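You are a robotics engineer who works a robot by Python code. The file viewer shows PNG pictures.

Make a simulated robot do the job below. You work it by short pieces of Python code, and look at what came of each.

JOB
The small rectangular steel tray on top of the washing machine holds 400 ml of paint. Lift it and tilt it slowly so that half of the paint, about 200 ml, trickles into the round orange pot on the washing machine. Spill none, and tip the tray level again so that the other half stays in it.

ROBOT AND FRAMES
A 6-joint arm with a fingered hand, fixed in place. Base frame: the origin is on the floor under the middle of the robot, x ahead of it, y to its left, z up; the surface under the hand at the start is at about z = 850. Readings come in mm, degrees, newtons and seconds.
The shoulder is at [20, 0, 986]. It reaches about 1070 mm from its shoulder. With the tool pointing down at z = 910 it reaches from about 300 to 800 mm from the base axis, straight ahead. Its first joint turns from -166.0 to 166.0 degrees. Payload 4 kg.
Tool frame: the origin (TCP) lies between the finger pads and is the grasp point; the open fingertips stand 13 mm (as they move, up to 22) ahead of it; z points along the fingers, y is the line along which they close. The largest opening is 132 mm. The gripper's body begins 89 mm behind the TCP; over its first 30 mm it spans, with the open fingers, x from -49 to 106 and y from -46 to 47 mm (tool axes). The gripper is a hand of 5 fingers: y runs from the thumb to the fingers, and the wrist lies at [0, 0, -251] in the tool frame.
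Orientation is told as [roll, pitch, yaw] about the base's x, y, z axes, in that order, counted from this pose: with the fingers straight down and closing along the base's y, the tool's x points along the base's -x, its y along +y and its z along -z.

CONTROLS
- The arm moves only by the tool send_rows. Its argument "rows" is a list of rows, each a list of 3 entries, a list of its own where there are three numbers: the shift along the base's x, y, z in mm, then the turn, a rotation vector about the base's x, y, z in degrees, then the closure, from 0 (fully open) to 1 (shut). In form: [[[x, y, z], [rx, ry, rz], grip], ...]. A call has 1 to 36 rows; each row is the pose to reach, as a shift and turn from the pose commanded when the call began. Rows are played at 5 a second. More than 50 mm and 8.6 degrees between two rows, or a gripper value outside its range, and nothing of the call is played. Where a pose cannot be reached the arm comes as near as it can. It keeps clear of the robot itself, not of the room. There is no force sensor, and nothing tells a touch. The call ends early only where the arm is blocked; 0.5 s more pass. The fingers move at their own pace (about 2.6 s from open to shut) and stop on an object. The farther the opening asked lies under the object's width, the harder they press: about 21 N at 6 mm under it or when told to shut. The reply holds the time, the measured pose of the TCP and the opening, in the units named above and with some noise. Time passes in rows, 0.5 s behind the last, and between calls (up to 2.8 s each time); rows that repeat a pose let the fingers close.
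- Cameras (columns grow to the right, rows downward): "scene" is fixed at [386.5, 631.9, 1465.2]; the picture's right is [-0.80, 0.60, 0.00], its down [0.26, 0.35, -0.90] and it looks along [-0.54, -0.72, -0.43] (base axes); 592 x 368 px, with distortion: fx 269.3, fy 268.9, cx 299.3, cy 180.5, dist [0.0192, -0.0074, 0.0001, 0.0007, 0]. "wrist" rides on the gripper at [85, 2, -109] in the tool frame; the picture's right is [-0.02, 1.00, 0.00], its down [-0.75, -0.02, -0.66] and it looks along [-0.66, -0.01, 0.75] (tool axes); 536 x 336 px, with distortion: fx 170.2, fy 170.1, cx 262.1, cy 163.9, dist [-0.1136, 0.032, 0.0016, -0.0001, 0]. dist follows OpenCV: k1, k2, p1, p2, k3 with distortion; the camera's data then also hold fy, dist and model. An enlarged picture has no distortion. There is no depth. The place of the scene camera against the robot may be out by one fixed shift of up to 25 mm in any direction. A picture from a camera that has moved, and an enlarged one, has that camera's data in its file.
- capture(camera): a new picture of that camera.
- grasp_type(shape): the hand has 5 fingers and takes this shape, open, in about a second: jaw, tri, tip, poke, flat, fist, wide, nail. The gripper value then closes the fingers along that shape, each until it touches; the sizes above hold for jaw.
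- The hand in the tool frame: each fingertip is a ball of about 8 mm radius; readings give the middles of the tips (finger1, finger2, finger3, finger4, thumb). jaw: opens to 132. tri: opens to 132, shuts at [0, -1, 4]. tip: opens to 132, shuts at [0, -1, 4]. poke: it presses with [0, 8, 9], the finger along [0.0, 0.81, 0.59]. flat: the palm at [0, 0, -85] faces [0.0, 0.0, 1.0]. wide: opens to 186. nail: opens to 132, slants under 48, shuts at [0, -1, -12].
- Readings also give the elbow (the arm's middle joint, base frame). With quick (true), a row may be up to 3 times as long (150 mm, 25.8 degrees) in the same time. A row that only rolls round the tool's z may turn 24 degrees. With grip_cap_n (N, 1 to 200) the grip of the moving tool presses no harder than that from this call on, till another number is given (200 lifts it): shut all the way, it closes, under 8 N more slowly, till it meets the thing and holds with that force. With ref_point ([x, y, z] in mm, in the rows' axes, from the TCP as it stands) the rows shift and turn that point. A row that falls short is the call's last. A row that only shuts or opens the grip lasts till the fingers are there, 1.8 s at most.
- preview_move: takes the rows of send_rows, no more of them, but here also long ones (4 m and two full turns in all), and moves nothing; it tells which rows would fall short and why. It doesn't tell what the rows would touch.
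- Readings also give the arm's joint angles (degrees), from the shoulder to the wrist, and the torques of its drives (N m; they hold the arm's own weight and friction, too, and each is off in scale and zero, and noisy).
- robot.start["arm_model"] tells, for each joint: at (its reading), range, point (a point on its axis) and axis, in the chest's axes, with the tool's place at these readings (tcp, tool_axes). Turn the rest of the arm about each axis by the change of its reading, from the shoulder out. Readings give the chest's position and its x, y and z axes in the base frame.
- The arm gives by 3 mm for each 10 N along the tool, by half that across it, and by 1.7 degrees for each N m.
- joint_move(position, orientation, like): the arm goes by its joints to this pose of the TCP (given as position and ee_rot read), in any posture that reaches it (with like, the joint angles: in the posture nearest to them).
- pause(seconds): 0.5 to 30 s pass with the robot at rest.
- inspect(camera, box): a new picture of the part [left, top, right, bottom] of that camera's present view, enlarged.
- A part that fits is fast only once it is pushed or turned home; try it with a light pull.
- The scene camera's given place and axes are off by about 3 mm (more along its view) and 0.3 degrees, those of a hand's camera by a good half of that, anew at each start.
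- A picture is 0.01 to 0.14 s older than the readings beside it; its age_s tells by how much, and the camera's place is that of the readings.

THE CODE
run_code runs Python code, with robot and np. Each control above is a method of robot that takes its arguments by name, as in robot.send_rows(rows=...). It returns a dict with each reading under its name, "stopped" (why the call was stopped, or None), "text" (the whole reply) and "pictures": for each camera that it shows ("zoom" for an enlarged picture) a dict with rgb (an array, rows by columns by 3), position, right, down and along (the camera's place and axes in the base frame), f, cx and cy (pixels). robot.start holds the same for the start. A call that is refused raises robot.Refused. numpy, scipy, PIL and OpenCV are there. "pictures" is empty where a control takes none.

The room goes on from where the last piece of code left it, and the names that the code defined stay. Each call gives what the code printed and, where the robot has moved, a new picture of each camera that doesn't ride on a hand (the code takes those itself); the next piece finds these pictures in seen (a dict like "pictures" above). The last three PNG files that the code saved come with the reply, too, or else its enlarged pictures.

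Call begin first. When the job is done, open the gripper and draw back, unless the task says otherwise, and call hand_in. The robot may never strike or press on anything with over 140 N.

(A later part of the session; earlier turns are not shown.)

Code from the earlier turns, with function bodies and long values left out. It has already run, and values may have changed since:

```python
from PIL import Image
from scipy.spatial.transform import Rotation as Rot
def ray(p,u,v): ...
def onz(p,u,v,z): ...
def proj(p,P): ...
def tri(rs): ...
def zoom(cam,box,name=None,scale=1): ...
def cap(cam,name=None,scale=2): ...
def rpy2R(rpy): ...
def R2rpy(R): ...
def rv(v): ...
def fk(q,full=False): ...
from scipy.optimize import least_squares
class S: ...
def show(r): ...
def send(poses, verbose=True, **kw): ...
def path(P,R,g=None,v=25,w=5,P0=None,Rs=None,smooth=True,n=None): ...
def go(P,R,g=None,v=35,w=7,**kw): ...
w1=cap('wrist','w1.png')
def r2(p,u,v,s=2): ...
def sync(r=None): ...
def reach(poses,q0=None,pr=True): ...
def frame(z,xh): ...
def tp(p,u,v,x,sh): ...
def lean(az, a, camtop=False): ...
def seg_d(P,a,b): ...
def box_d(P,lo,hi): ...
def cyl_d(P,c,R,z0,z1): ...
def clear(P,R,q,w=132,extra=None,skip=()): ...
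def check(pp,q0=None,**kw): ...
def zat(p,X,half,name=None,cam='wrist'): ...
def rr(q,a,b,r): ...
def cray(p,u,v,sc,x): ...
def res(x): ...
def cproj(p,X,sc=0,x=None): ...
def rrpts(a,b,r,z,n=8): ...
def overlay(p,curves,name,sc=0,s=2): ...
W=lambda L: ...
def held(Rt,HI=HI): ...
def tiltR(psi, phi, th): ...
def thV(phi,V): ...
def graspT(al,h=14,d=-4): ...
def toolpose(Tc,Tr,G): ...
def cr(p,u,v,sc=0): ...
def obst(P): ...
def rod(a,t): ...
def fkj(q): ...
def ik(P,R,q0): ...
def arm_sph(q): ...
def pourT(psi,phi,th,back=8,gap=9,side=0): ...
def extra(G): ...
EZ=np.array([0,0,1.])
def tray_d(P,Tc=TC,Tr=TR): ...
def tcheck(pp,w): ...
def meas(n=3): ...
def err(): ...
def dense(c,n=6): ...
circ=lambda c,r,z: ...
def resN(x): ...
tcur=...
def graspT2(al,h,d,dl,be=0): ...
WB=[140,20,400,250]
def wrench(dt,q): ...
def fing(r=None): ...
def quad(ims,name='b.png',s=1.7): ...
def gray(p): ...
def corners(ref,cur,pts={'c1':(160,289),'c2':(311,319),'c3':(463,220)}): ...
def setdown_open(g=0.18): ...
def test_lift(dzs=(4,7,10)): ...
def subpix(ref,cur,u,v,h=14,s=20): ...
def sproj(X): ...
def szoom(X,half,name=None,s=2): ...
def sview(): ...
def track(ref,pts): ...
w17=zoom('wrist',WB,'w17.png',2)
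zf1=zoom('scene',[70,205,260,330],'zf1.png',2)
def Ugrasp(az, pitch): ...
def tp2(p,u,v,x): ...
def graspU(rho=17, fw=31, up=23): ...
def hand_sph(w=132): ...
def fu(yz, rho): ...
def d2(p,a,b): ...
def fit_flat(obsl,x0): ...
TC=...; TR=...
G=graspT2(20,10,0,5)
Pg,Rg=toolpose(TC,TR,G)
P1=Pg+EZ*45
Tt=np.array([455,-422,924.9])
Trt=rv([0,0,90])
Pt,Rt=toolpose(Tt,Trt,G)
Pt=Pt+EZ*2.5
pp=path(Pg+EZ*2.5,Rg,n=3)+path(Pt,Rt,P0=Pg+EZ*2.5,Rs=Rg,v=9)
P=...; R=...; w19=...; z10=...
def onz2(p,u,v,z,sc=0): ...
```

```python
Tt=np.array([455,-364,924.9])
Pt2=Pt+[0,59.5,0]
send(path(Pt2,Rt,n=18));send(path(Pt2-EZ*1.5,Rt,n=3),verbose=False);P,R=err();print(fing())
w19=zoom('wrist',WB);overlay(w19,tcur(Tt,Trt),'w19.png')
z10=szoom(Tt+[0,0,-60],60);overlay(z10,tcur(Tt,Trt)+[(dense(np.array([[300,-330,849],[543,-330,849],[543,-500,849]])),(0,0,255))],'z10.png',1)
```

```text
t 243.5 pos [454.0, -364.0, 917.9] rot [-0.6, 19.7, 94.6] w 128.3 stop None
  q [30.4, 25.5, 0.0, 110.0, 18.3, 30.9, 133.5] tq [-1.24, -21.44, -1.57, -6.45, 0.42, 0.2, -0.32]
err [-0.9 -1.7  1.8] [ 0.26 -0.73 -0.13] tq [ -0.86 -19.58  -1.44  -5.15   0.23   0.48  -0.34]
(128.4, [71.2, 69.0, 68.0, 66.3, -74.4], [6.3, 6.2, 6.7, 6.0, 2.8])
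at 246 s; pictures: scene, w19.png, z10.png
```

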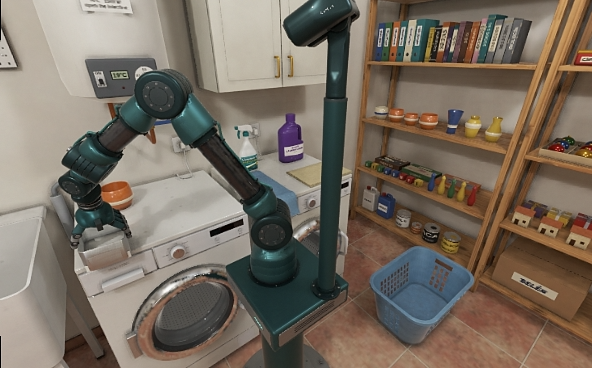

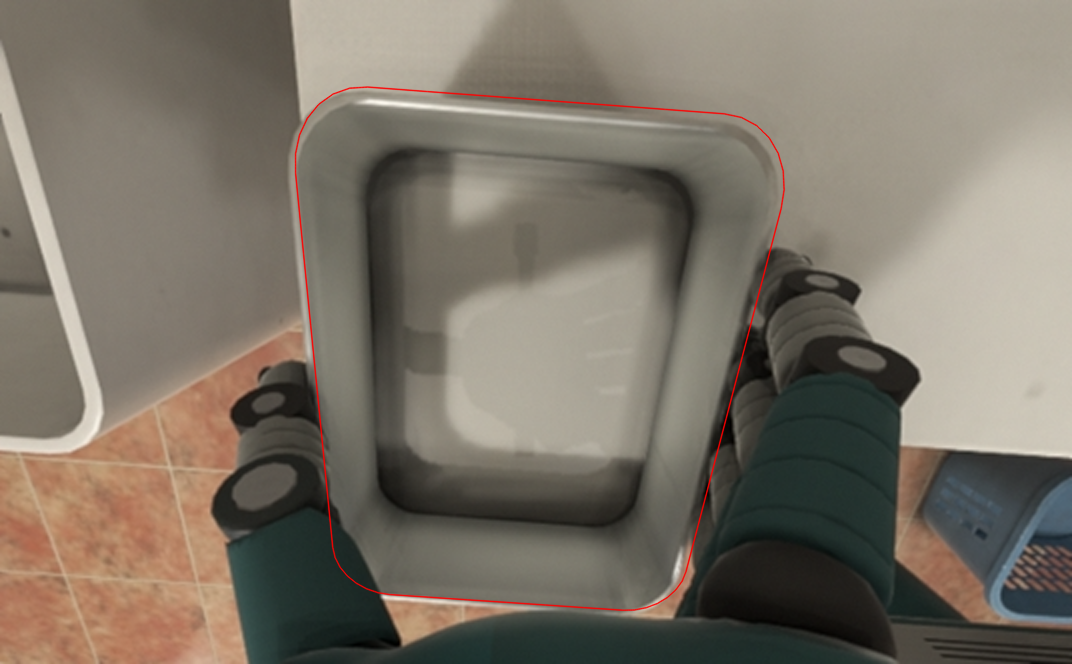

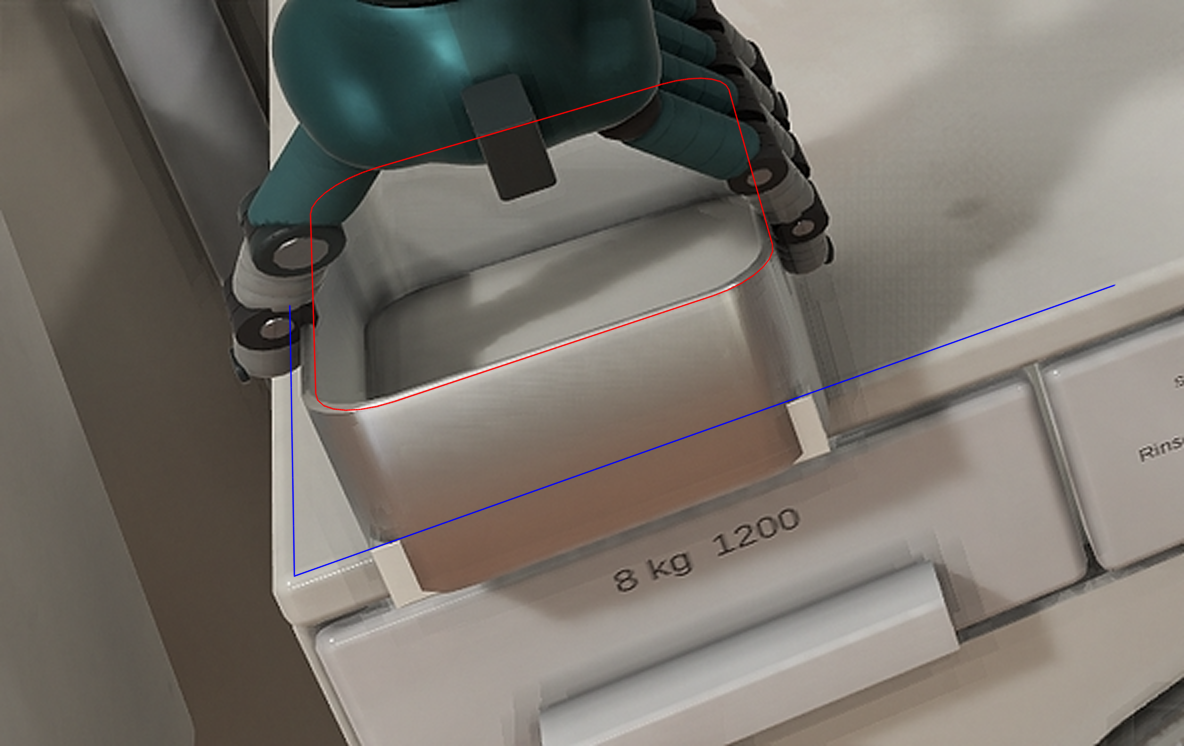

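```python
Pr=S.P+[0,-1,1]
send([(Pr,S.R,1.0)]*3,verbose=False,grip_cap_n=5)
send([(Pr,S.R,g) for g in (0.28,0.25,0.22,0.2,0.2)],verbose=False)
z11=szoom(Tt+[0,0,-60],60);robot.pause(seconds=1.5);z12=szoom(Tt+[0,0,-60],60)
print(subpix(gray(z11),gray(z12),195,275),subpix(gray(z11),gray(z12),402,205))
send([(Pr,S.R,g) for g in (0.1,0,0)],verbose=False,grip_cap_n=200)
P,R=err()
w20=zoom('wrist',WB,'w20.png',2)
z12=szoom(Tt+[0,0,-50],45,'z12.png')
```

```text
(0.01, -0.0) (-0.0, -0.0)
err [-1.7 -1.4 -0.8] [-0.01  0.09 -0.03] tq [  0.73 -22.92  -1.59  -7.24   0.88   0.07  -0.08]
at 255 s; pictures: scene, w20.png, z12.png
```

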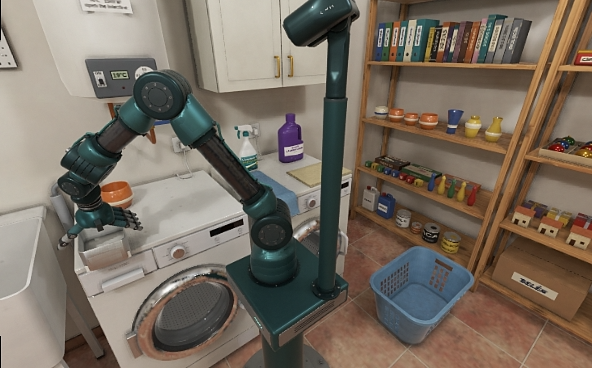

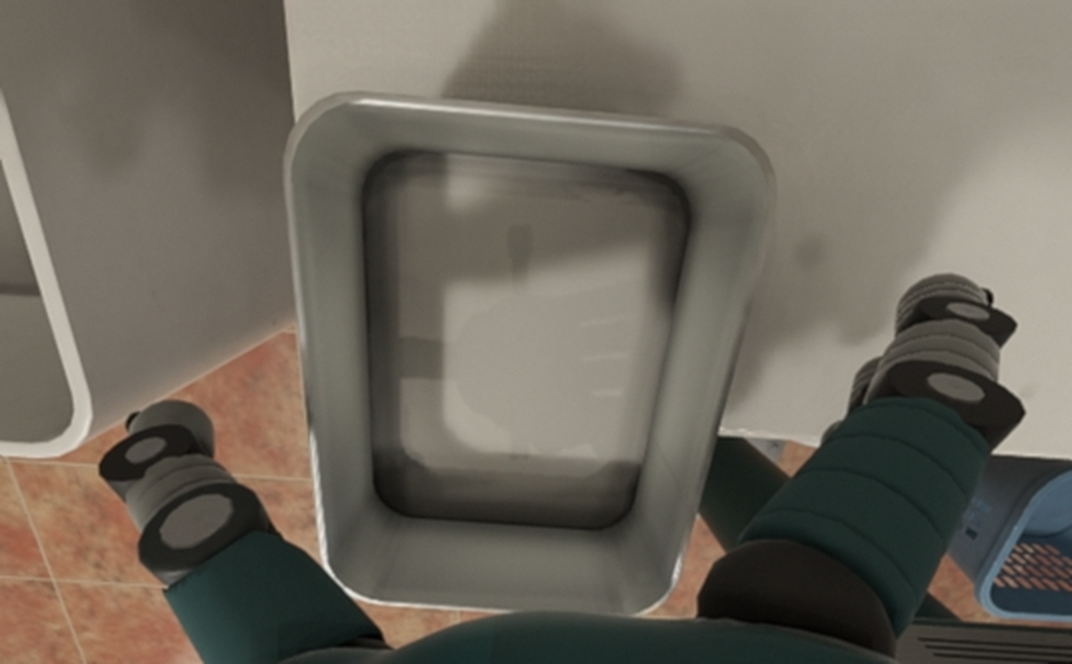

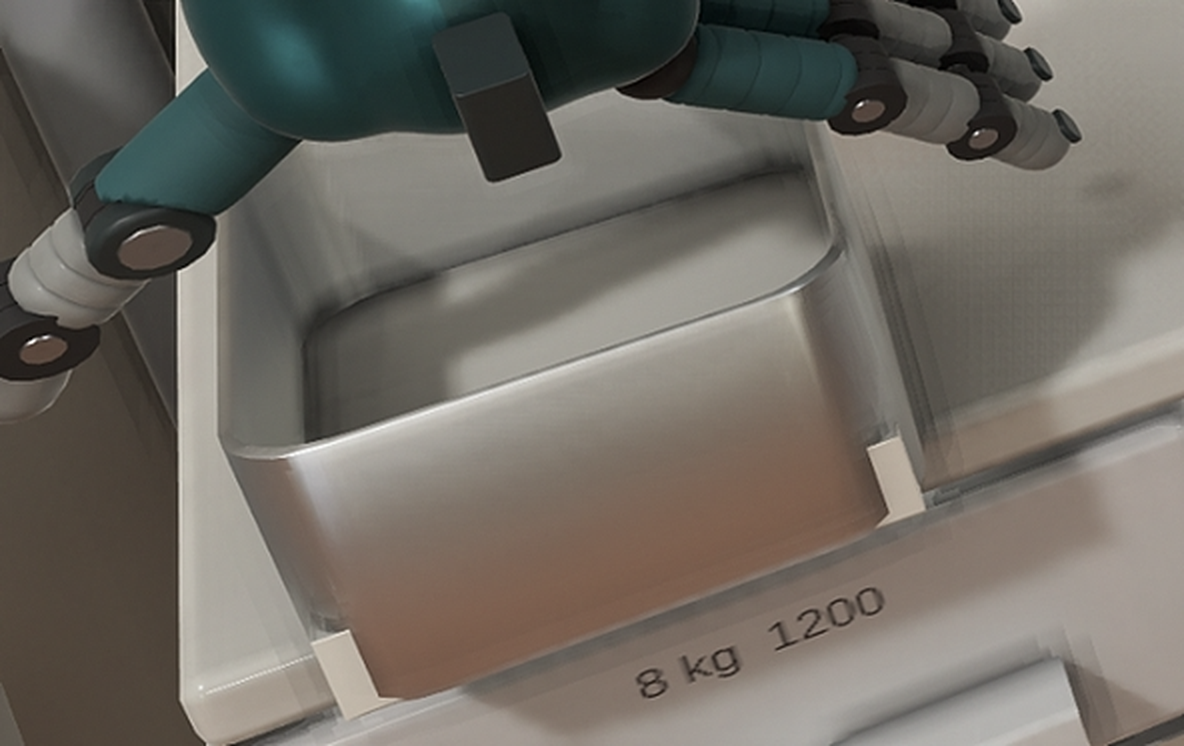

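```python
TC,TR=fit_flat([(w20,[(360,96),(540,109),(715,127),(762,160),(772,205),(735,360),(695,510),(672,590),(640,612),(380,603),(340,585),(326,550),(305,360),(287,180),(300,130)],0),
(z12,[(221,300),(221,420),(235,450),(290,456),(550,372),(790,293),(838,255),(825,190)],1)],[455,-364,90])
print('edge',onz2(w20,725,435,847),onz2(w20,1040,457,847))
S.P,S.R=P,R
P1=S.P+[0,15,75];R1=S.R.copy()
P2=np.array([450,-300,1060.]);R2=lean(90,45,True)
pp=path(P1,R1,v=20)+path(P2,R2,P0=P1,Rs=R1,v=25)
for a in np.arange(15,271,15): pp.append((P2,rv(-R2[:,2]*a)@R2,0.))
m,qs=reach(pp);print(qs[:,6].round(),qs[:,4].round())
print(min((tray_d(hand_sph(186)[:,:3]@R.T+P,TC,TR)-hand_sph(186)[:,3]).min() for P,R,g in pp))
if check(pp,w=186):
    send(pp);robot.grasp_type(shape='jaw');S.g=0.;P,R=err();print(R2rpy(R),R)
```

```text
fit [ 455.85 -363.86   89.79] 0.5734419783215424
edge [ 349.43 -330.73  847.  ] [ 190.09 -330.48  847.  ]
min margin 30.3 end [   7.16   16.29    0.    112.99   53.68   29.45 -133.85]
[ 133.  133.  132.  132.  131.  130.  130.  130.  131.  132.  133.  134.
  135.  136.  136.  121.  106.   91.   76.   61.   46.   31.   16.    1.
  -14.  -29.  -44.  -59.  -74.  -89. -104. -119. -134.] [19. 20. 20. 21. 22. 22. 22. 23. 27. 32. 38. 44. 49. 52. 54. 54. 54. 54.
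 54. 54. 54. 54. 54. 54. 54. 54. 54. 54. 54. 54. 54. 54. 54.]
24.337831925284405
min margin 30.3 end [   7.16   16.29    0.    112.99   53.68   29.45 -133.85]
{'top': 61, 'knobs': 219, 'pot': 224, 'panel': 225, 'boiler': 231}
t 262.4 pos [450.9, -299.3, 1060.4] rot [-45.3, 0.4, 0.0] w 185.9 stop None
  q [7.0, 16.6, 0.0, 112.6, 54.2, 29.7, -134.4] tq [0.72, -18.53, -1.57, -7.65, 1.69, -0.16, -0.06]
err [0.9  0.67 0.17] [-0.2  0.3  0.3] tq [  0.67 -18.94  -1.19  -7.02   1.47  -0.33  -0.14]
[-45.2   0.3   0.3] [[-1.   -0.01  0.  ]
 [-0.01  0.7  -0.71]
 [ 0.01 -0.71 -0.7 ]]
at 265 s; pictures: scene
```

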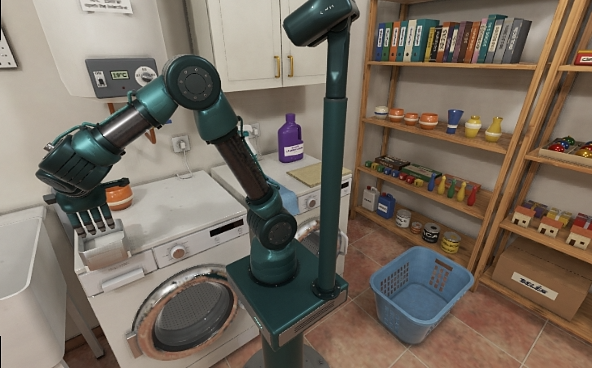

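```python
S.P,S.R=P,R
GU=(np.array([77-28,0,-52.5]),Ugrasp(180,18));Pg,Rg=toolpose(TC,TR,GU);print(Pg,R2rpy(Rg))
gA=1-124/132
P1=Pg+[0,95,110];P2=Pg+[0,95,7];P3=Pg+[0,60,7]
pp=path(P1,Rg,g=gA,v=25,w=5)+path(P2,Rg,g=gA,P0=P1,Rs=Rg,v=25)+path(P3,Rg,g=gA,P0=P2,Rs=Rg,v=15)
print(min((tray_d(hand_sph(132)[:,:3]@R.T+P,TC,TR)-hand_sph(132)[:,3]).min() for P,R,g in pp))
rows=[[list(P-S.P),list(Rot.from_matrix(R@S.R.T).as_rotvec(degrees=True)),g] for P,R,g in pp]
print(robot.preview_move(rows=rows)['text'])
if check(pp,w=132):
    send(pp);P,R=err();print(fing())
    w21=cap('wrist');overlay(w21,tcur(TC,TR),'w21.png')
    z13=szoom(Pg+[0,30,0],60);overlay(z13,tcur(TC,TR),'z13.png',1)
```

```text
[ 456.03 -314.86  872.4 ] [-72.     0.    -0.21]
16.18279686302131
every row is in reach
fingertips at the last pose, as now bent (base frame): [[422.0, -237.0, 807.0], [445.0, -237.0, 808.0], [469.0, -237.0, 807.0], [492.0, -237.0, 807.0], [456.0, -282.0, 951.0]]
min margin 7.8 end [ -8.49  49.16   0.   127.18  72.34   9.39 -90.82]
{'top': 74, 'panel': 278, 'boiler': 285, 'knobs': 288, 'pot': 324}
t 269.1 pos [456.4, -255.2, 879.1] rot [-72.0, -0.1, -0.2] w 122.9 stop None
  q [-8.4, 49.1, 0.0, 127.3, 72.3, 9.2, -90.8] tq [-0.98, -26.22, -1.15, -1.16, 2.87, 0.24, -0.21]
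err [ 0.37 -0.04 -0.13] [-0.   -0.1   0.11] tq [  0.23 -25.45  -1.21  -1.13   2.77   0.34  -0.13]
(122.9, [70.7, 69.7, 69.6, 70.4, -71.9], [4.1, 4.8, 5.4, 4.5, 2.4])
at 271 s; pictures: scene, w21.png, z13.png
```

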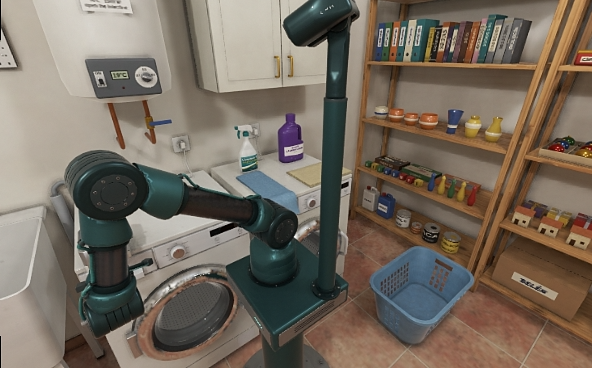

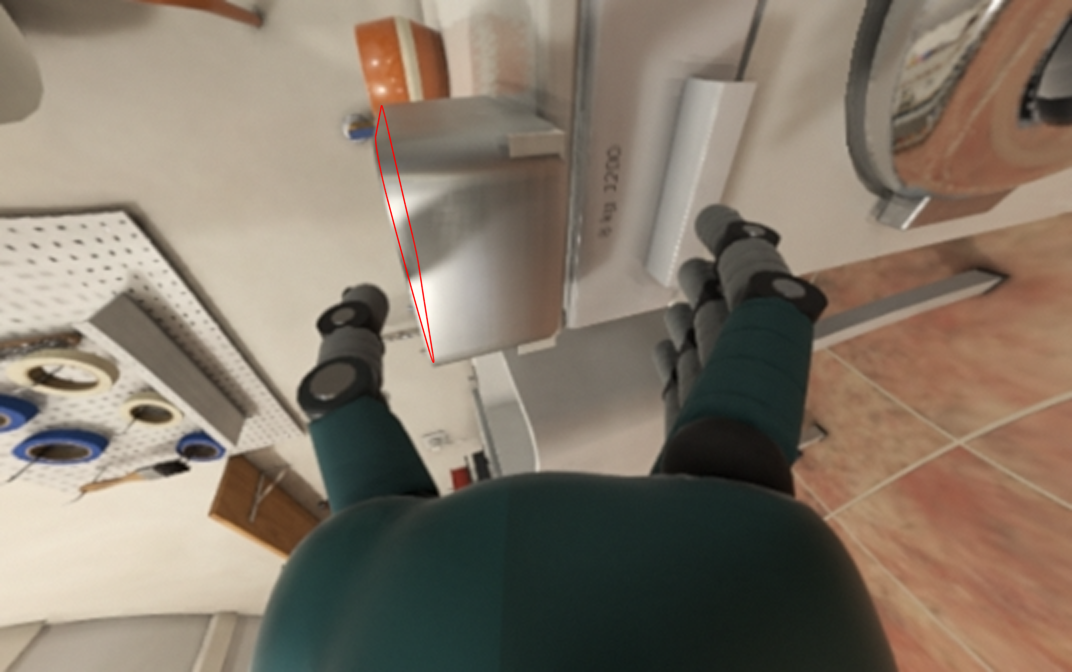

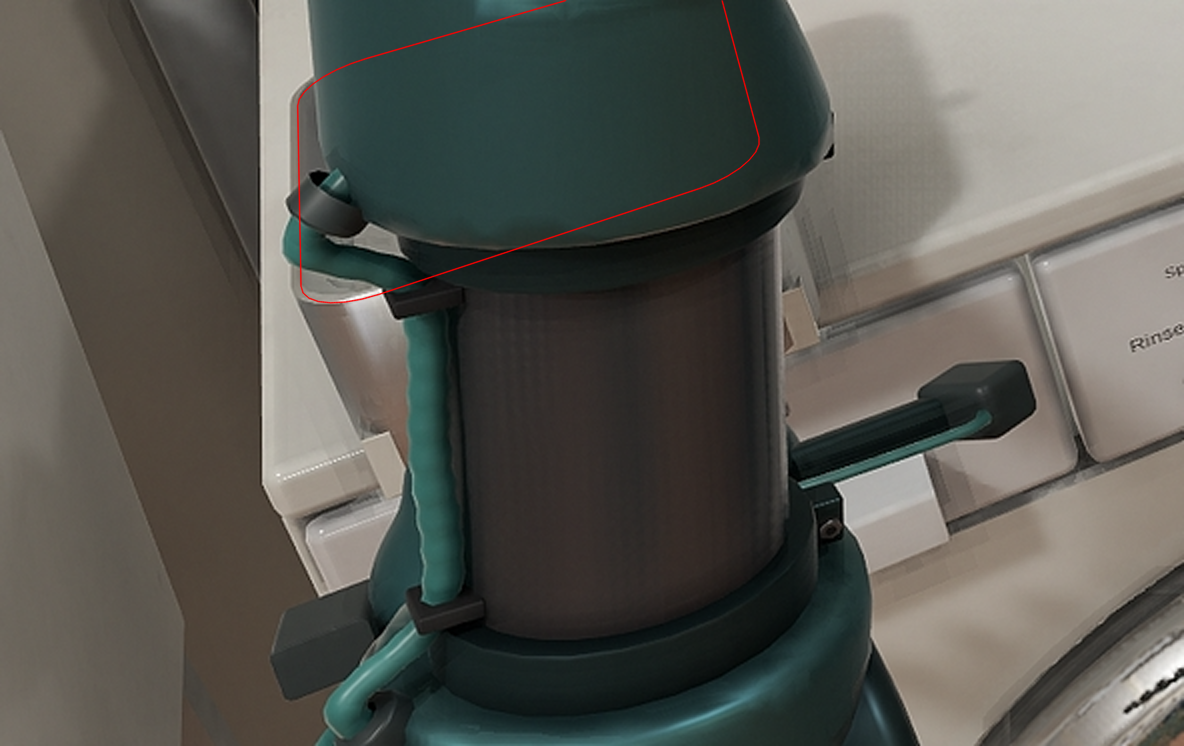

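```python
pp=path(Pg+[0,3,7],Rg,v=8)
print([round((tray_d(hand_sph(124)[:25,:3]@R.T+P,TC,TR)-hand_sph(124)[:25,3]).min(),1) for P,R,g in pp])
send(pp);P,R=err();tq0=S.tq.copy();q=np.array(S.last['joint angles'])
UB=[130,20,400,240]
u0=zoom('wrist',UB)
r=send([(Pg+[0,3,7],Rg,1-w/132) for w in (110,95,80,70,70)]);print(fing())
u1=zoom('wrist',UB)
Image.fromarray(np.hstack([u0['rgb'],u1['rgb']])).resize((1608,504),Image.LANCZOS).save('u.png')
```

```text
[np.float64(12.6), np.float64(11.9), np.float64(11.6), np.float64(11.6), np.float64(11.6), np.float64(11.6), np.float64(11.6), np.float64(11.6), np.float64(11.6), np.float64(11.6), np.float64(11.6), np.float64(11.6)]
t 273.3 pos [455.7, -312.1, 879.7] rot [-72.0, -0.1, -0.1] w 122.9 stop None
  q [-0.9, 49.2, 0.0, 126.1, 72.1, 2.4, -94.0] tq [0.93, -25.93, -1.35, -1.31, 2.65, 0.27, -0.09]
err [-0.33 -0.24  0.33] [-0.   -0.1   0.11] tq [  0.16 -25.65  -1.62  -1.59   2.74   0.24  -0.09]
t 279.0 pos [455.7, -312.1, 879.7] rot [-72.0, -0.1, -0.1] w 70.9 stop None
  q [-0.9, 49.3, 0.0, 126.1, 72.1, 2.4, -94.0] tq [0.61, -26.36, -0.83, -1.35, 2.73, 0.29, -0.05]
(70.9, [42.6, 43.1, 43.1, 43.3, -45.8], [5.9, 5.0, 4.6, 4.5, 3.0])
at 279 s; pictures: scene, u.png
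```

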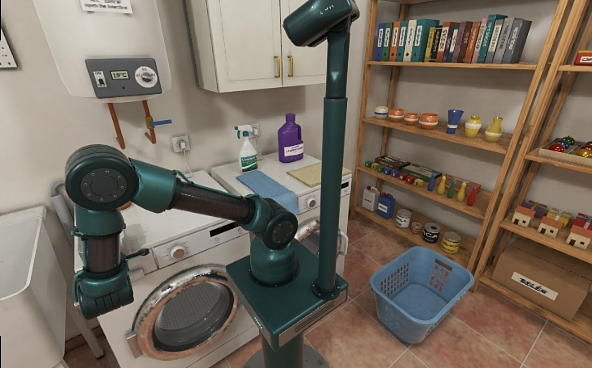

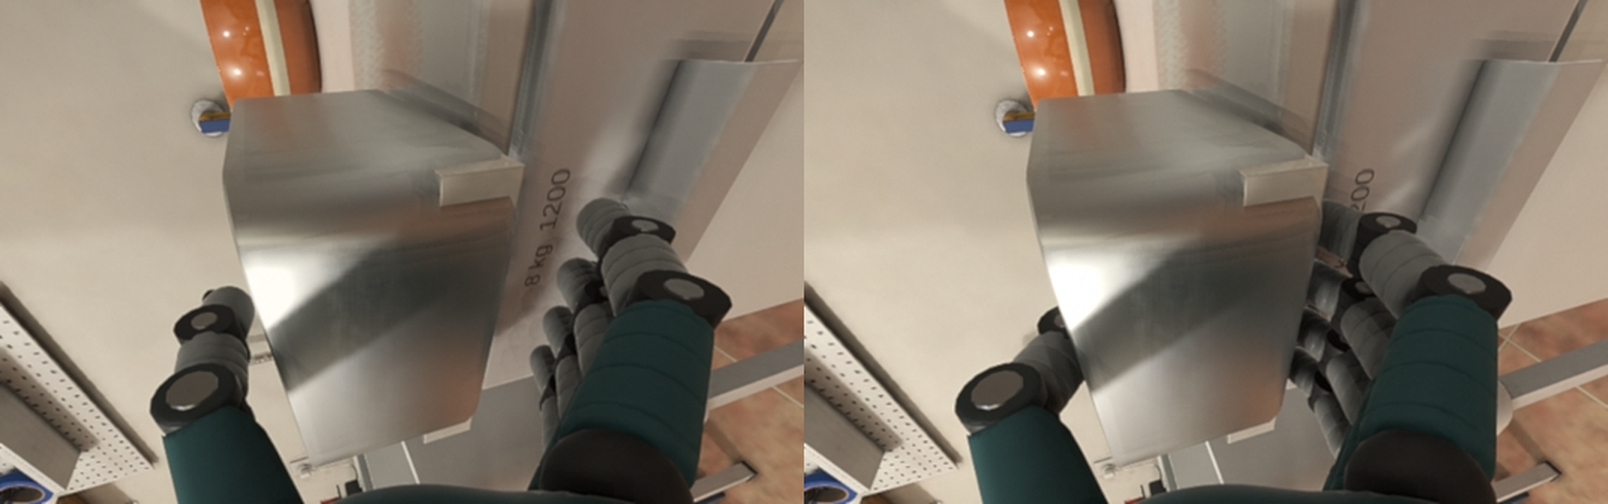

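```python
send(path(Pg+[0,0.3,0.3],Rg,n=4),verbose=False);P,R=err();tq0=S.tq.copy()
us=[zoom('wrist',UB)]
for w in (62,56,52,48,44,40,0):
    r=send([(S.P,Rg,1-w/132)]*2,verbose=False);P,R=meas(1);print(w,fing(),P-Pg,wrench(S.tq-tq0,q)[1][:3])
    if w in (52,44,0): us.append(zoom('wrist',UB))
quad([u['rgb'] for u in us],'u.png',1.4)
```

```text
err [ 0.67 -0.31  0.6 ] [-0.   -0.1   0.11] tq [  0.57 -26.54  -1.5   -1.13   2.76   0.26  -0.11]
62 (62.3, [38.7, 39.2, 40.2, 39.1, -41.1], [4.7, 5.1, 5.4, 5.0, 2.5]) [ 0.67 -0.04  0.9 ] [ 0.05 -0.01 -0.15]
56 (56.4, [35.9, 36.5, 36.0, 35.9, -38.5], [4.6, 5.1, 5.5, 5.6, 2.3]) [ 0.67 -0.04  0.9 ] [-0.75 -0.16  2.43]
52 (54.5, [34.9, 34.2, 33.7, 33.8, -39.3], [4.6, 4.6, 4.9, 5.1, 2.7]) [ 0.67 -0.04  0.9 ] [ 1.4  -2.4   2.95]
48 (50.8, [32.1, 32.6, 31.2, 31.5, -37.3], [5.0, 5.1, 5.5, 5.7, 4.2]) [ 0.67 -0.14  1.  ] [ 0.44 -3.06  0.96]
44 (42.8, [30.1, 29.5, 30.0, 30.2, -31.8], [5.2, 6.3, 6.4, 6.5, 3.5]) [ 0.67 -0.14  0.7 ] [-0.93 -0.24  0.79]
40 (41.0, [28.7, 28.9, 29.2, 28.6, -29.3], [5.1, 5.0, 5.3, 5.6, 1.6]) [ 0.67 -0.24  0.3 ] [-1.79 -1.11 -1.46]
0 (38.7, [28.7, 28.9, 29.2, 29.6, -22.6], [5.1, 5.0, 5.3, 5.9, -0.1]) [ 0.67 -0.34  0.9 ] [ 0.11 -0.7  -6.6 ]
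at 294 s; pictures: scene, u.png
```

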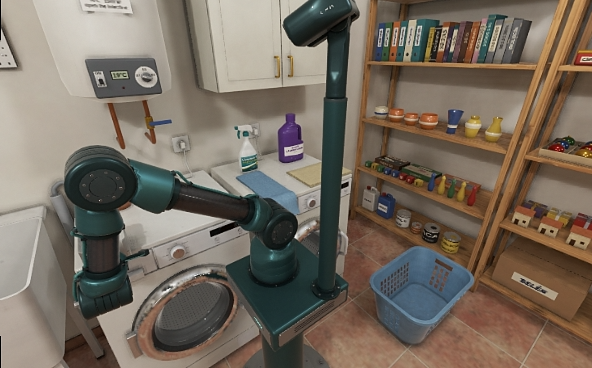

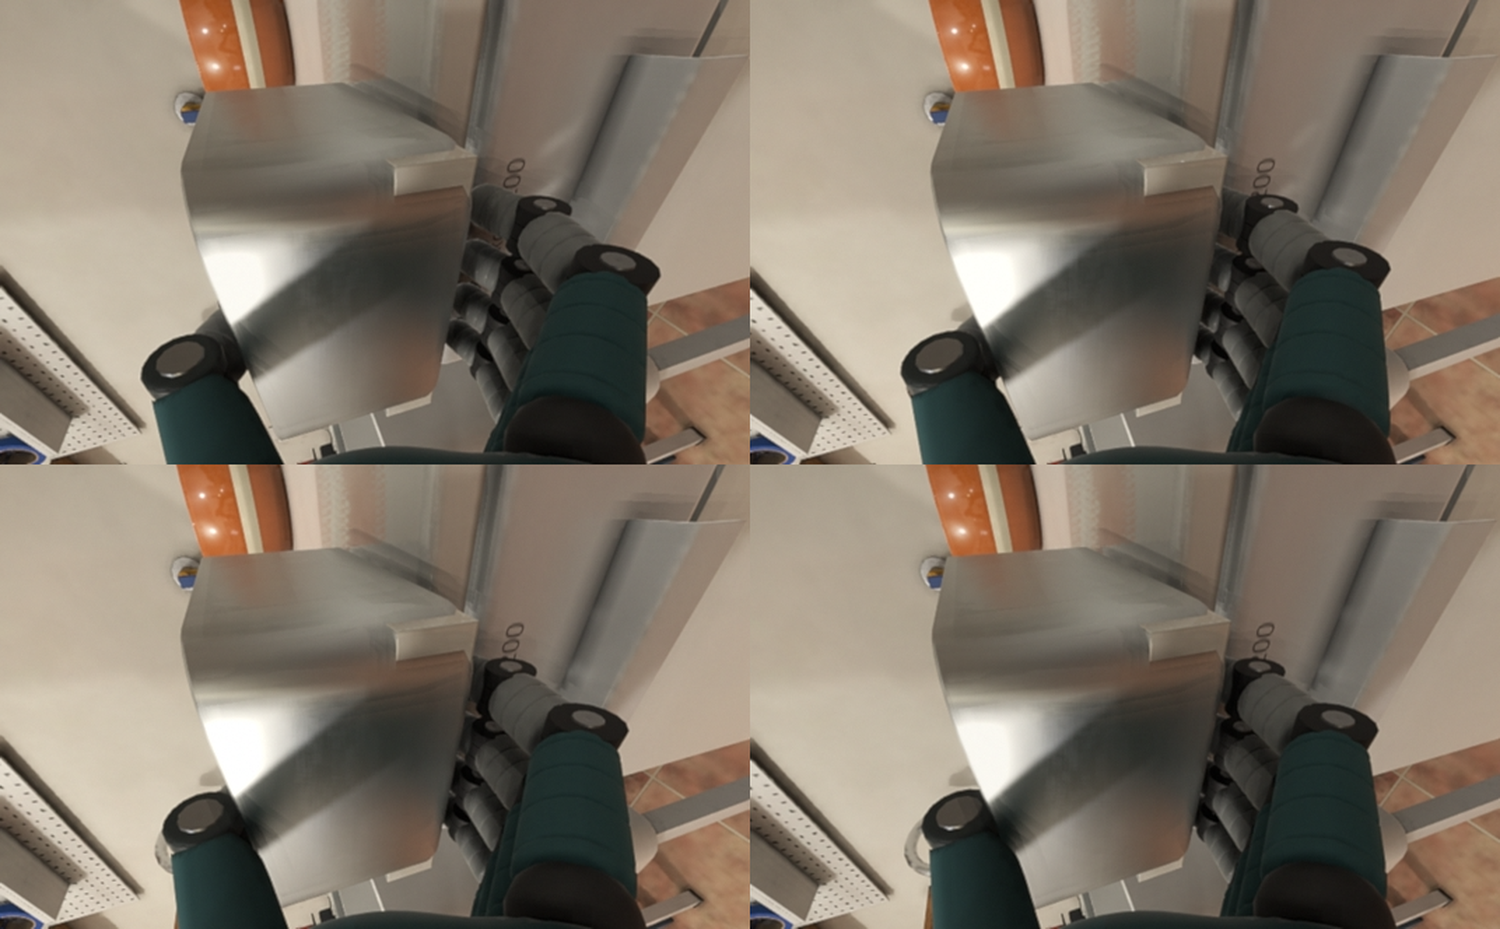

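```python
u0=zoom('wrist',UB);Pc,Rc=meas(2)
send(path(Pg+[0,0.3,12],Rg,n=10));P,R=err();print(fing(),wrench(S.tq-tq0,q)[1])
u1=zoom('wrist',UB);robot.pause(seconds=4);u2=zoom('wrist',UB)
upts={'blocktop':(284,120),'blockbot':(336,112),'rimnear':(131,122),'far block':(282,292),'farrim':(147,68)}
for a_,b_ in ((u0,u1),(u1,u2)): print({k:subpix(gray(a_),gray(b_),u,v,h=9,s=14) for k,(u,v) in upts.items()})
def tray_from(P,R,G): Tr=R@G[1].T;return P-Tr@G[0],Tr
def tcur2(Tc,Tr):
    W_=lambda L:dense(np.array(L,float))@Tr.T+Tc
    return [(W_(rrpts(77,62.2,20,0)),(255,0,0)),(W_(rrpts(74.7,59.2,0.01,-75.5)),(0,200,0)),(W_([[74.7,59.2,-75.5],[74.7,59.2,-51.1]]),(0,0,255))]
GH=(TR.T@(Pc-TC),TR.T@Rc);print(GH)
overlay(u2,tcur2(*tray_from(P,R,GH)),'u2.png')
```

```text
t 297.3 pos [455.5, -316.5, 885.4] rot [-72.1, 0.0, -0.2] w 38.4 stop None
  q [-0.5, 48.6, 0.0, 125.9, 72.3, 2.3, -95.1] tq [0.3, -27.99, -1.29, -2.15, 5.18, 0.05, -0.11]
err [-0.46 -1.94  1.1 ] [-0.2   0.1  -0.09] tq [ -0.04 -28.37  -1.39  -1.88   5.04   0.09  -0.14]
(38.4, [28.7, 28.9, 29.2, 28.5, -23.9], [5.1, 5.0, 5.3, 4.8, 0.6]) [-1.79 -1.02 -4.21  1.07 -0.16  0.4 ]
{'blocktop': (0.03, 0.09), 'blockbot': (-0.1, 0.19), 'rimnear': (0.08, -0.14), 'far block': (-3.11, 0.99), 'farrim': (12.32, -2.56)}
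{'blocktop': (0.01, 0.12), 'blockbot': (-0.01, 0.02), 'rimnear': (-0.05, -0.1), 'far block': (0.03, 0.01), 'farrim': (-0.03, -0.04)}
(array([ 48.66,  -0.67, -51.55]), array([[-0.  ,  0.32, -0.95],
       [ 1.  , -0.  , -0.  ],
       [-0.  , -0.95, -0.32]]))
at 303 s; pictures: scene, u2.png
```

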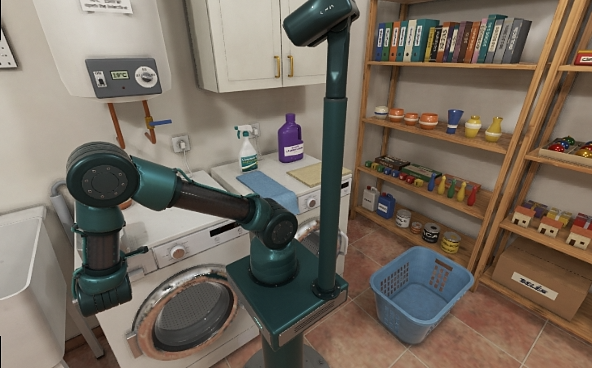

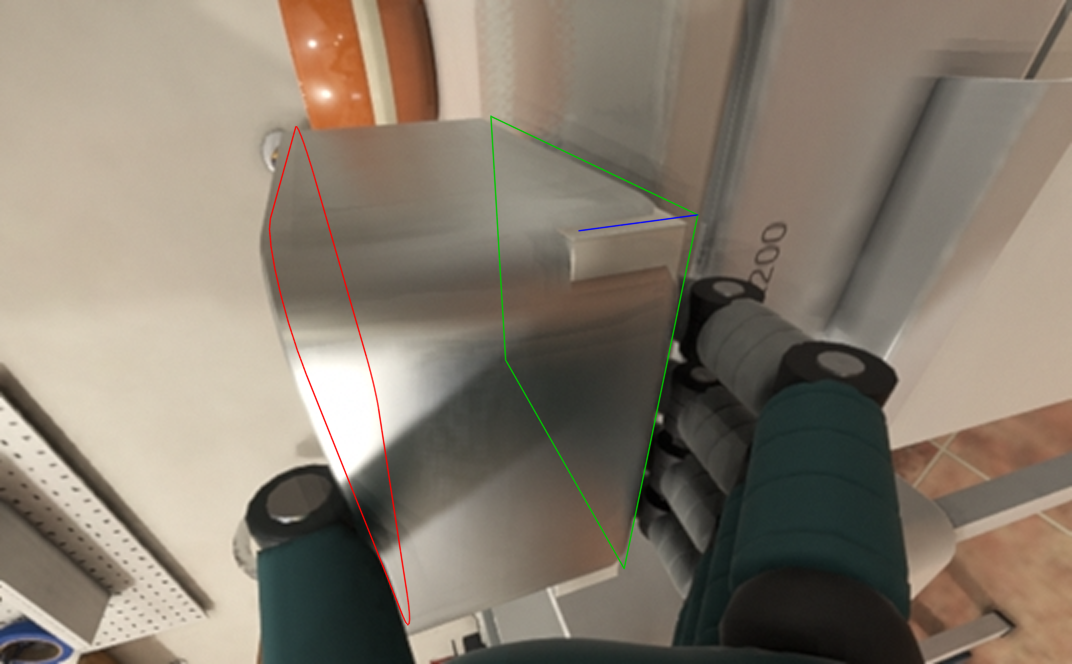

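```python
P1=Pg+[0,0,58];P2=np.array([430,-430,935.])
pp=path(P1,Rg,v=7)+path(P2,Rg,P0=P1,Rs=Rg,v=9)
EX=extra(GH)
print(len(pp))
if check(pp[8:],w=44,extra=EX):
    send(path(P1,Rg,v=7));send(path(P2,Rg,v=9));P,R=err();print(fing())
    u3=zoom('wrist',UB,'u3.png',2);print({k:subpix(gray(u2),gray(u3),u,v,h=9,s=14) for k,(u,v) in upts.items()})
    Tc,Tr=tray_from(P,R,GH)
    z14=szoom(Tc+[0,0,-40],45);overlay(z14,tcur2(Tc,Tr),'z14.png',1)
```

```text
32
min margin 11.5 end [  14.97   41.85    0.    124.13   68.7    -9.22 -108.12]
{'top': 34, 'pot': 78, 'pipeL': 187, 'pipeR': 249, 'tap': 261}
t 305.6 pos [456.6, -314.6, 931.4] rot [-72.2, 0.1, -0.3] w 38.6 stop None
  q [-0.6, 42.6, 0.0, 125.9, 72.6, 4.2, -100.7] tq [0.36, -27.18, -1.0, -3.2, 5.13, -0.33, -0.13]
t 310.3 pos [429.6, -430.3, 935.2] rot [-72.1, 0.0, -0.2] w 38.6 stop None
  q [15.0, 42.0, 0.0, 124.1, 68.8, -9.3, -108.1] tq [0.78, -28.71, -1.32, -3.6, 4.73, -0.63, -0.11]
err [-0.4 -0.6  0. ] [-0.2   0.    0.01] tq [  0.   -28.67  -1.49  -4.19   4.92  -0.64  -0.17]
(38.6, [28.7, 28.9, 29.2, 28.5, -22.3], [5.1, 5.0, 5.3, 4.8, -0.1])
{'blocktop': (0.41, 8.82), 'blockbot': (-0.09, 0.15), 'rimnear': (0.02, 0.06), 'far block': (-14.0, 5.12), 'farrim': (-0.48, 3.89)}
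at 312 s; pictures: scene, u3.png, z14.png
```

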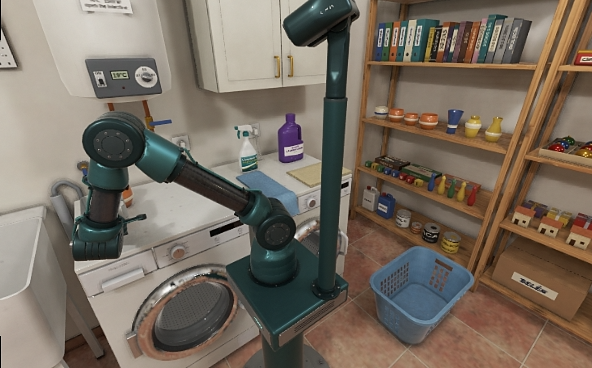

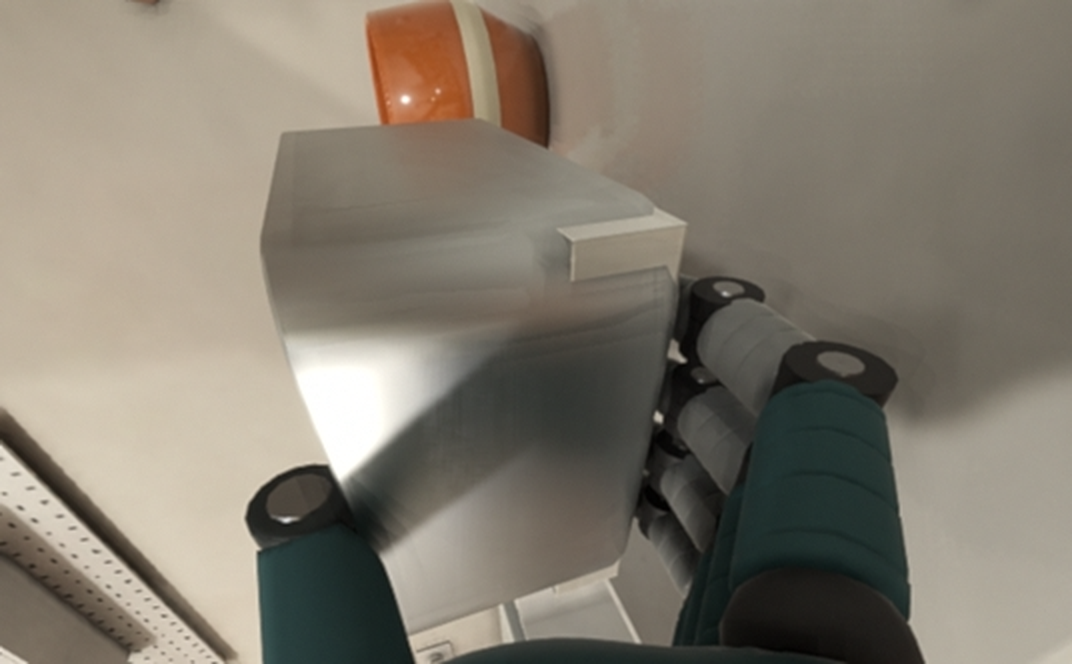

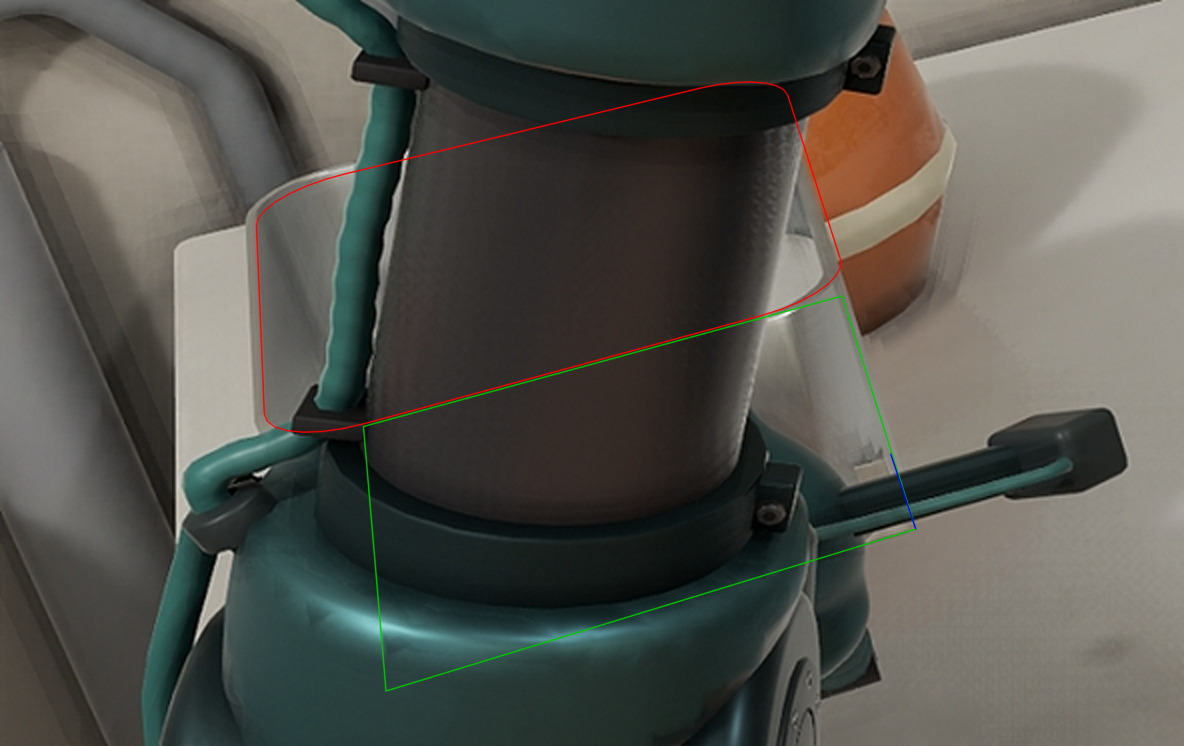

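```python
B1=[262,68,372,137];B2=[270,178,360,235]
b1=zoom('wrist',B1,'b1.png',2);b2=zoom('wrist',B2,'b2.png',2)
Image.fromarray(np.hstack([us[0]['rgb'],u3['rgb']])).resize((2144,672),Image.LANCZOS).save('u.png')
PL,RL=P,R
```

```text
at 312 s; pictures: b1.png, b2.png
```

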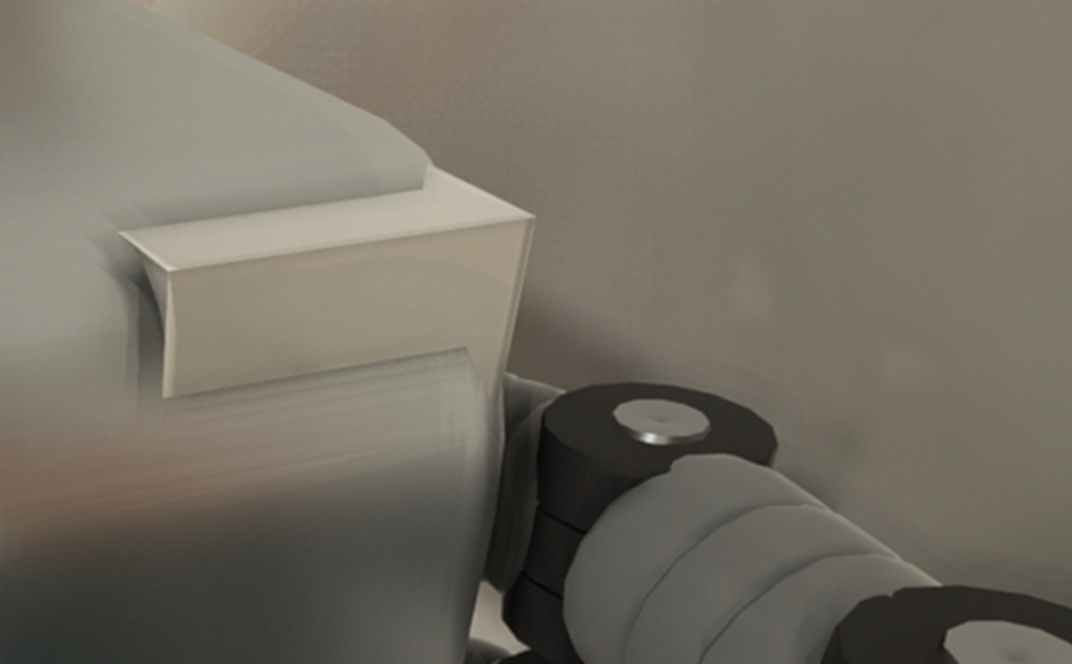

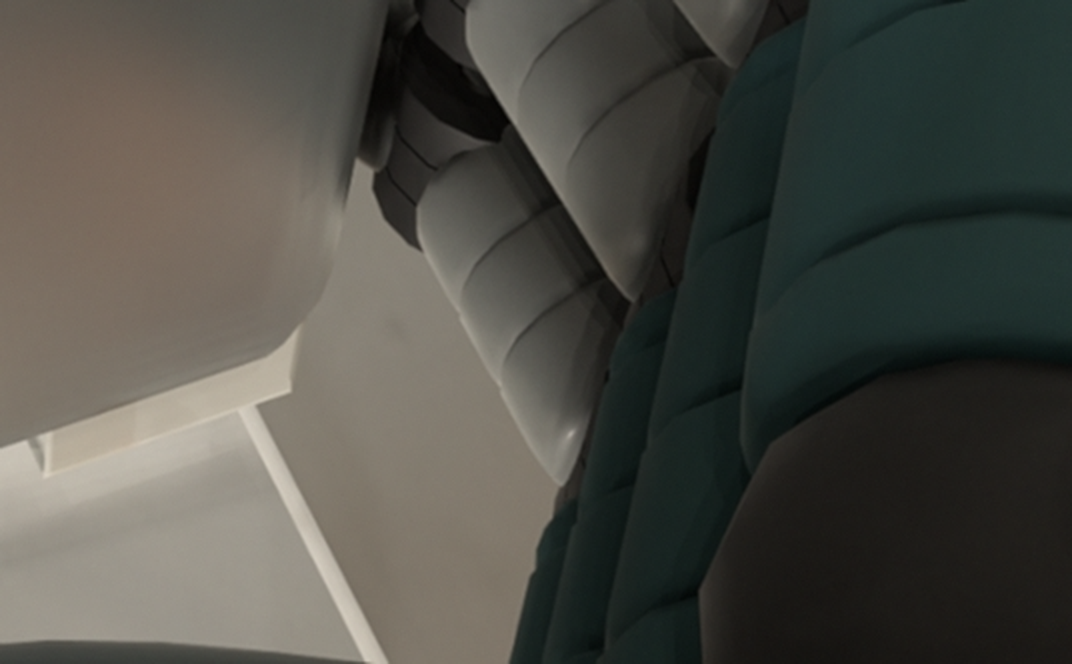

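```python
from scipy.spatial import ConvexHull
MOD=np.vstack([rrpts(77,62.2,20,0,10),rrpts(77,62.2,20,-71.5,10),rrpts(75.8,61,19,-74.6,10),rrpts(73,58.2,16,-75.8,10)])
def sil(p,Tc,Tr,pts_):
    uv=(cproj(p,MOD@Tr.T+Tc)+.5)*2-.5;eq=ConvexHull(uv).equations
    return [(eq[:,:2]@np.array(x)+eq[:,2]).max() for x in pts_]
def pix(p,X): return (cproj(p,X)[0]+.5)*2-.5
def fitH(x,ret=False):
    Tc,Tr=tray_from(PL,RL,GH);Tc=Tc+x[:3];Tr=rv(x[3:6])@Tr
    if ret: return Tc,Tr
    o=[]
    o+=list((pix(b1,Tc+Tr@[74.7,59.2,-75.5])-[534,217])/3);o+=list((pix(b1,Tc+Tr@[74.7,59.2,-75.5+x[6]])-[170,271])/3)
    o+=list((pix(b2,Tc+Tr@[74.7,-59.2,-75.5])-[291,392])/2);o+=list((pix(b2,Tc+Tr@[74.7,-59.2,-75.5+x[7]])-[46,476])/2)
    o+=sil(u3,Tc,Tr,[(281,133),(330,128),(400,123),(470,119),(520,135),(600,175),(270,190),(261,245),(275,315),(300,395),(335,468),(420,632),(490,606),(625,553),(640,490)])
    return np.array(o)
s=least_squares(fitH,np.r_[np.zeros(6),24.4,24.4]);print(s.x,s.fun.round(1))
Tc,Tr=fitH(s.x,True);print(Tc,Tr[2],np.degrees(np.arcsin(Tr[2,:2])))
GH1=(Tr.T@(PL-Tc),Tr.T@RL);print(GH1)
print(np.sqrt(np.diag(np.linalg.inv(s.jac.T@s.jac))))
```

```text
[ 1.12  3.48  2.23 -1.5  -0.44  0.02 24.6  24.11] [ 3.7  0.8  0.1  0.4  2.2 -1.5 -0.1 -0.3  0.8  0.7  1.2  0.7  1.7 -1.1
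 -0.8 -0.7 -0.5  1.7 -3.1  1.5 -0.7  2.1  3.5]
[ 429.88 -475.14  989.37] [-0.04 -0.01  1.  ] [-2.2  -0.34]
(array([ 46.58,   0.83, -52.62]), array([[-0.  ,  0.34, -0.94],
       [ 1.  ,  0.01,  0.  ],
       [ 0.01, -0.94, -0.34]]))
[0.14 0.17 0.15 0.13 0.1  0.07 0.22 0.23]
at 312 s; pictures: none, as the robot has not moved
```

```python
Image.fromarray(np.hstack([us[0]['rgb'][40:330,110:370],u3['rgb'][40:330,110:370]])).resize((1560,870),Image.LANCZOS).save('ucmp.png')
```

```text
at 312 s; pictures: ucmp.png
```

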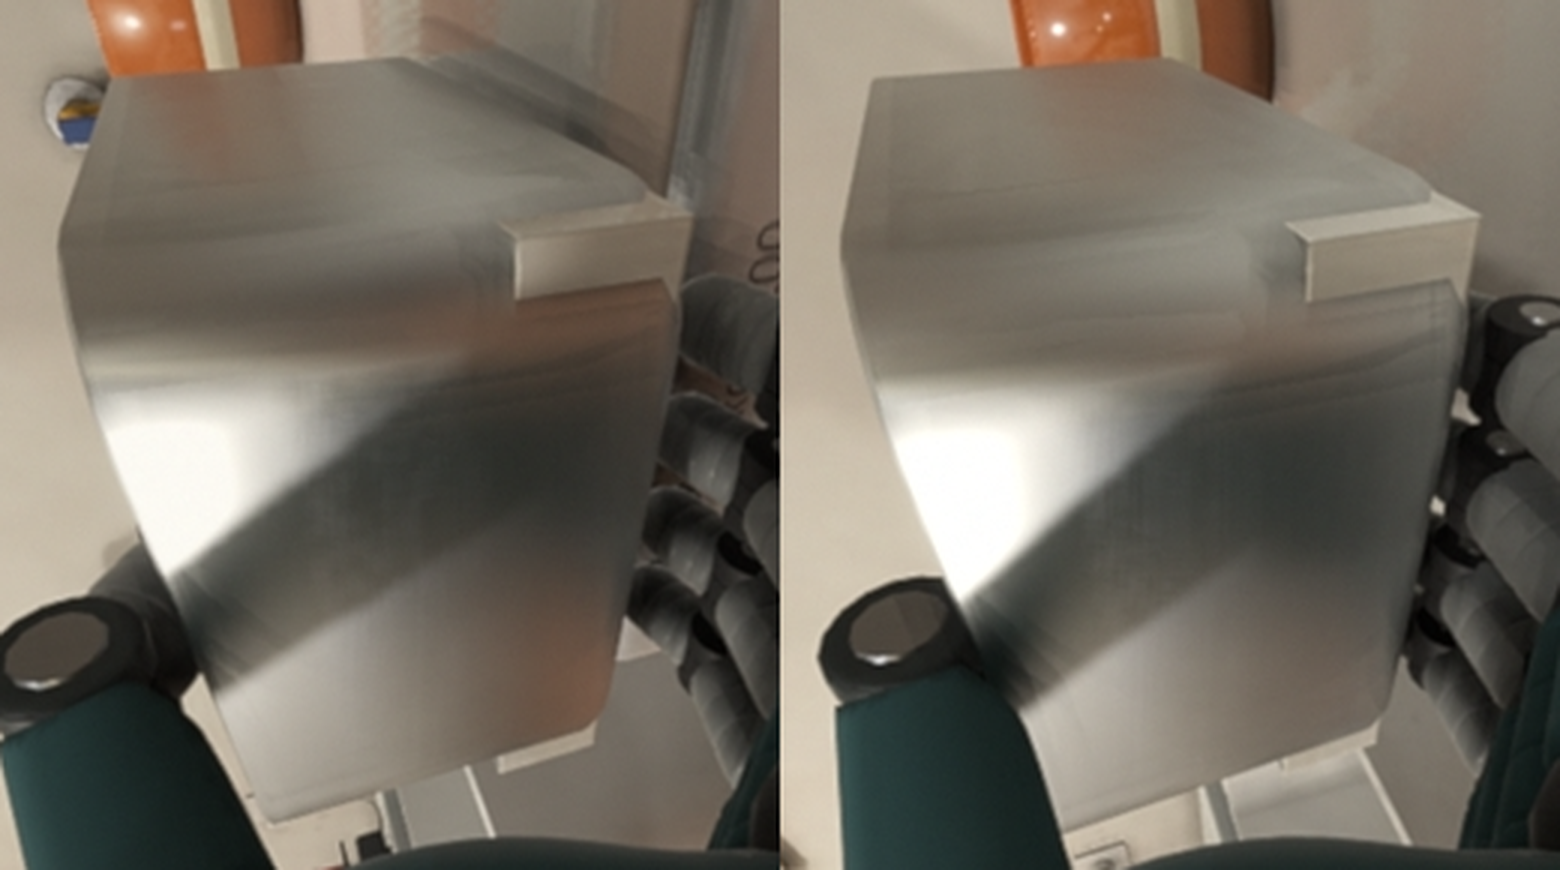

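```python
def c2x(u,v): return ((u+.5)/3-.5+110+.5)*2-.5,((v+.5)/3-.5+40+.5)*2-.5
def fit2(p,P,R,F,sl):
    def f(x,ret=False):
        Tc,Tr=tray_from(P,R,GH);Tc=Tc+x[:3];Tr=rv(x[3:6])@Tr
        if ret: return Tc,Tr
        o=[]
        for X,uv in zip(([74.7,59.2,-75.5],[74.7,59.2,-75.5+x[6]],[74.7,-59.2,-75.5],[74.7,-59.2,-75.5+x[7]]),F): o+=list(pix(p,Tc+Tr@X)-c2x(*uv))
        return np.array(o+sil(p,Tc,Tr,[c2x(*a) for a in sl]))
    s=least_squares(f,np.r_[np.zeros(6),24.4,24.4]);Tc,Tr=f(s.x,True);print(s.x,np.sqrt(np.mean(s.fun**2)),Tc,np.degrees(np.arcsin(Tr[2,:2])))
    return Tc,Tr
Pf=Pg+[0.67,0,0.9];Rf=rv([0,-.1,.11])@Rg
Tf=fit2(us[0],Pf,Rf,[(692,215),(516,238),(594,744),(499,771)],[(112,78),(260,67),(408,58),(560,140),(85,160),(60,240),(80,370),(125,505),(200,668),(380,780),(606,705),(640,530)])
Tn=fit2(u3,PL,RL,[(700,215),(528,238),(596,742),(500,769)],[(93,79),(240,68),(388,58),(560,143),(76,160),(60,245),(84,370),(133,505),(180,600),(380,785),(605,705),(643,530)])
print(TC)
```

```text
[ 0.08 -2.94 -0.04  1.02  0.06 -0.04 24.02 24.57] 2.106637506452781 [ 455.93 -366.    925.23] [0.52 0.06]
[ 1.51  1.8   1.95 -1.16 -0.08 -0.06 23.8  24.92] 2.0045104928811095 [ 430.27 -476.82  989.09] [-1.86  0.01]
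[ 455.85 -363.86  924.9 ]
at 312 s; pictures: none, as the robot has not moved
```

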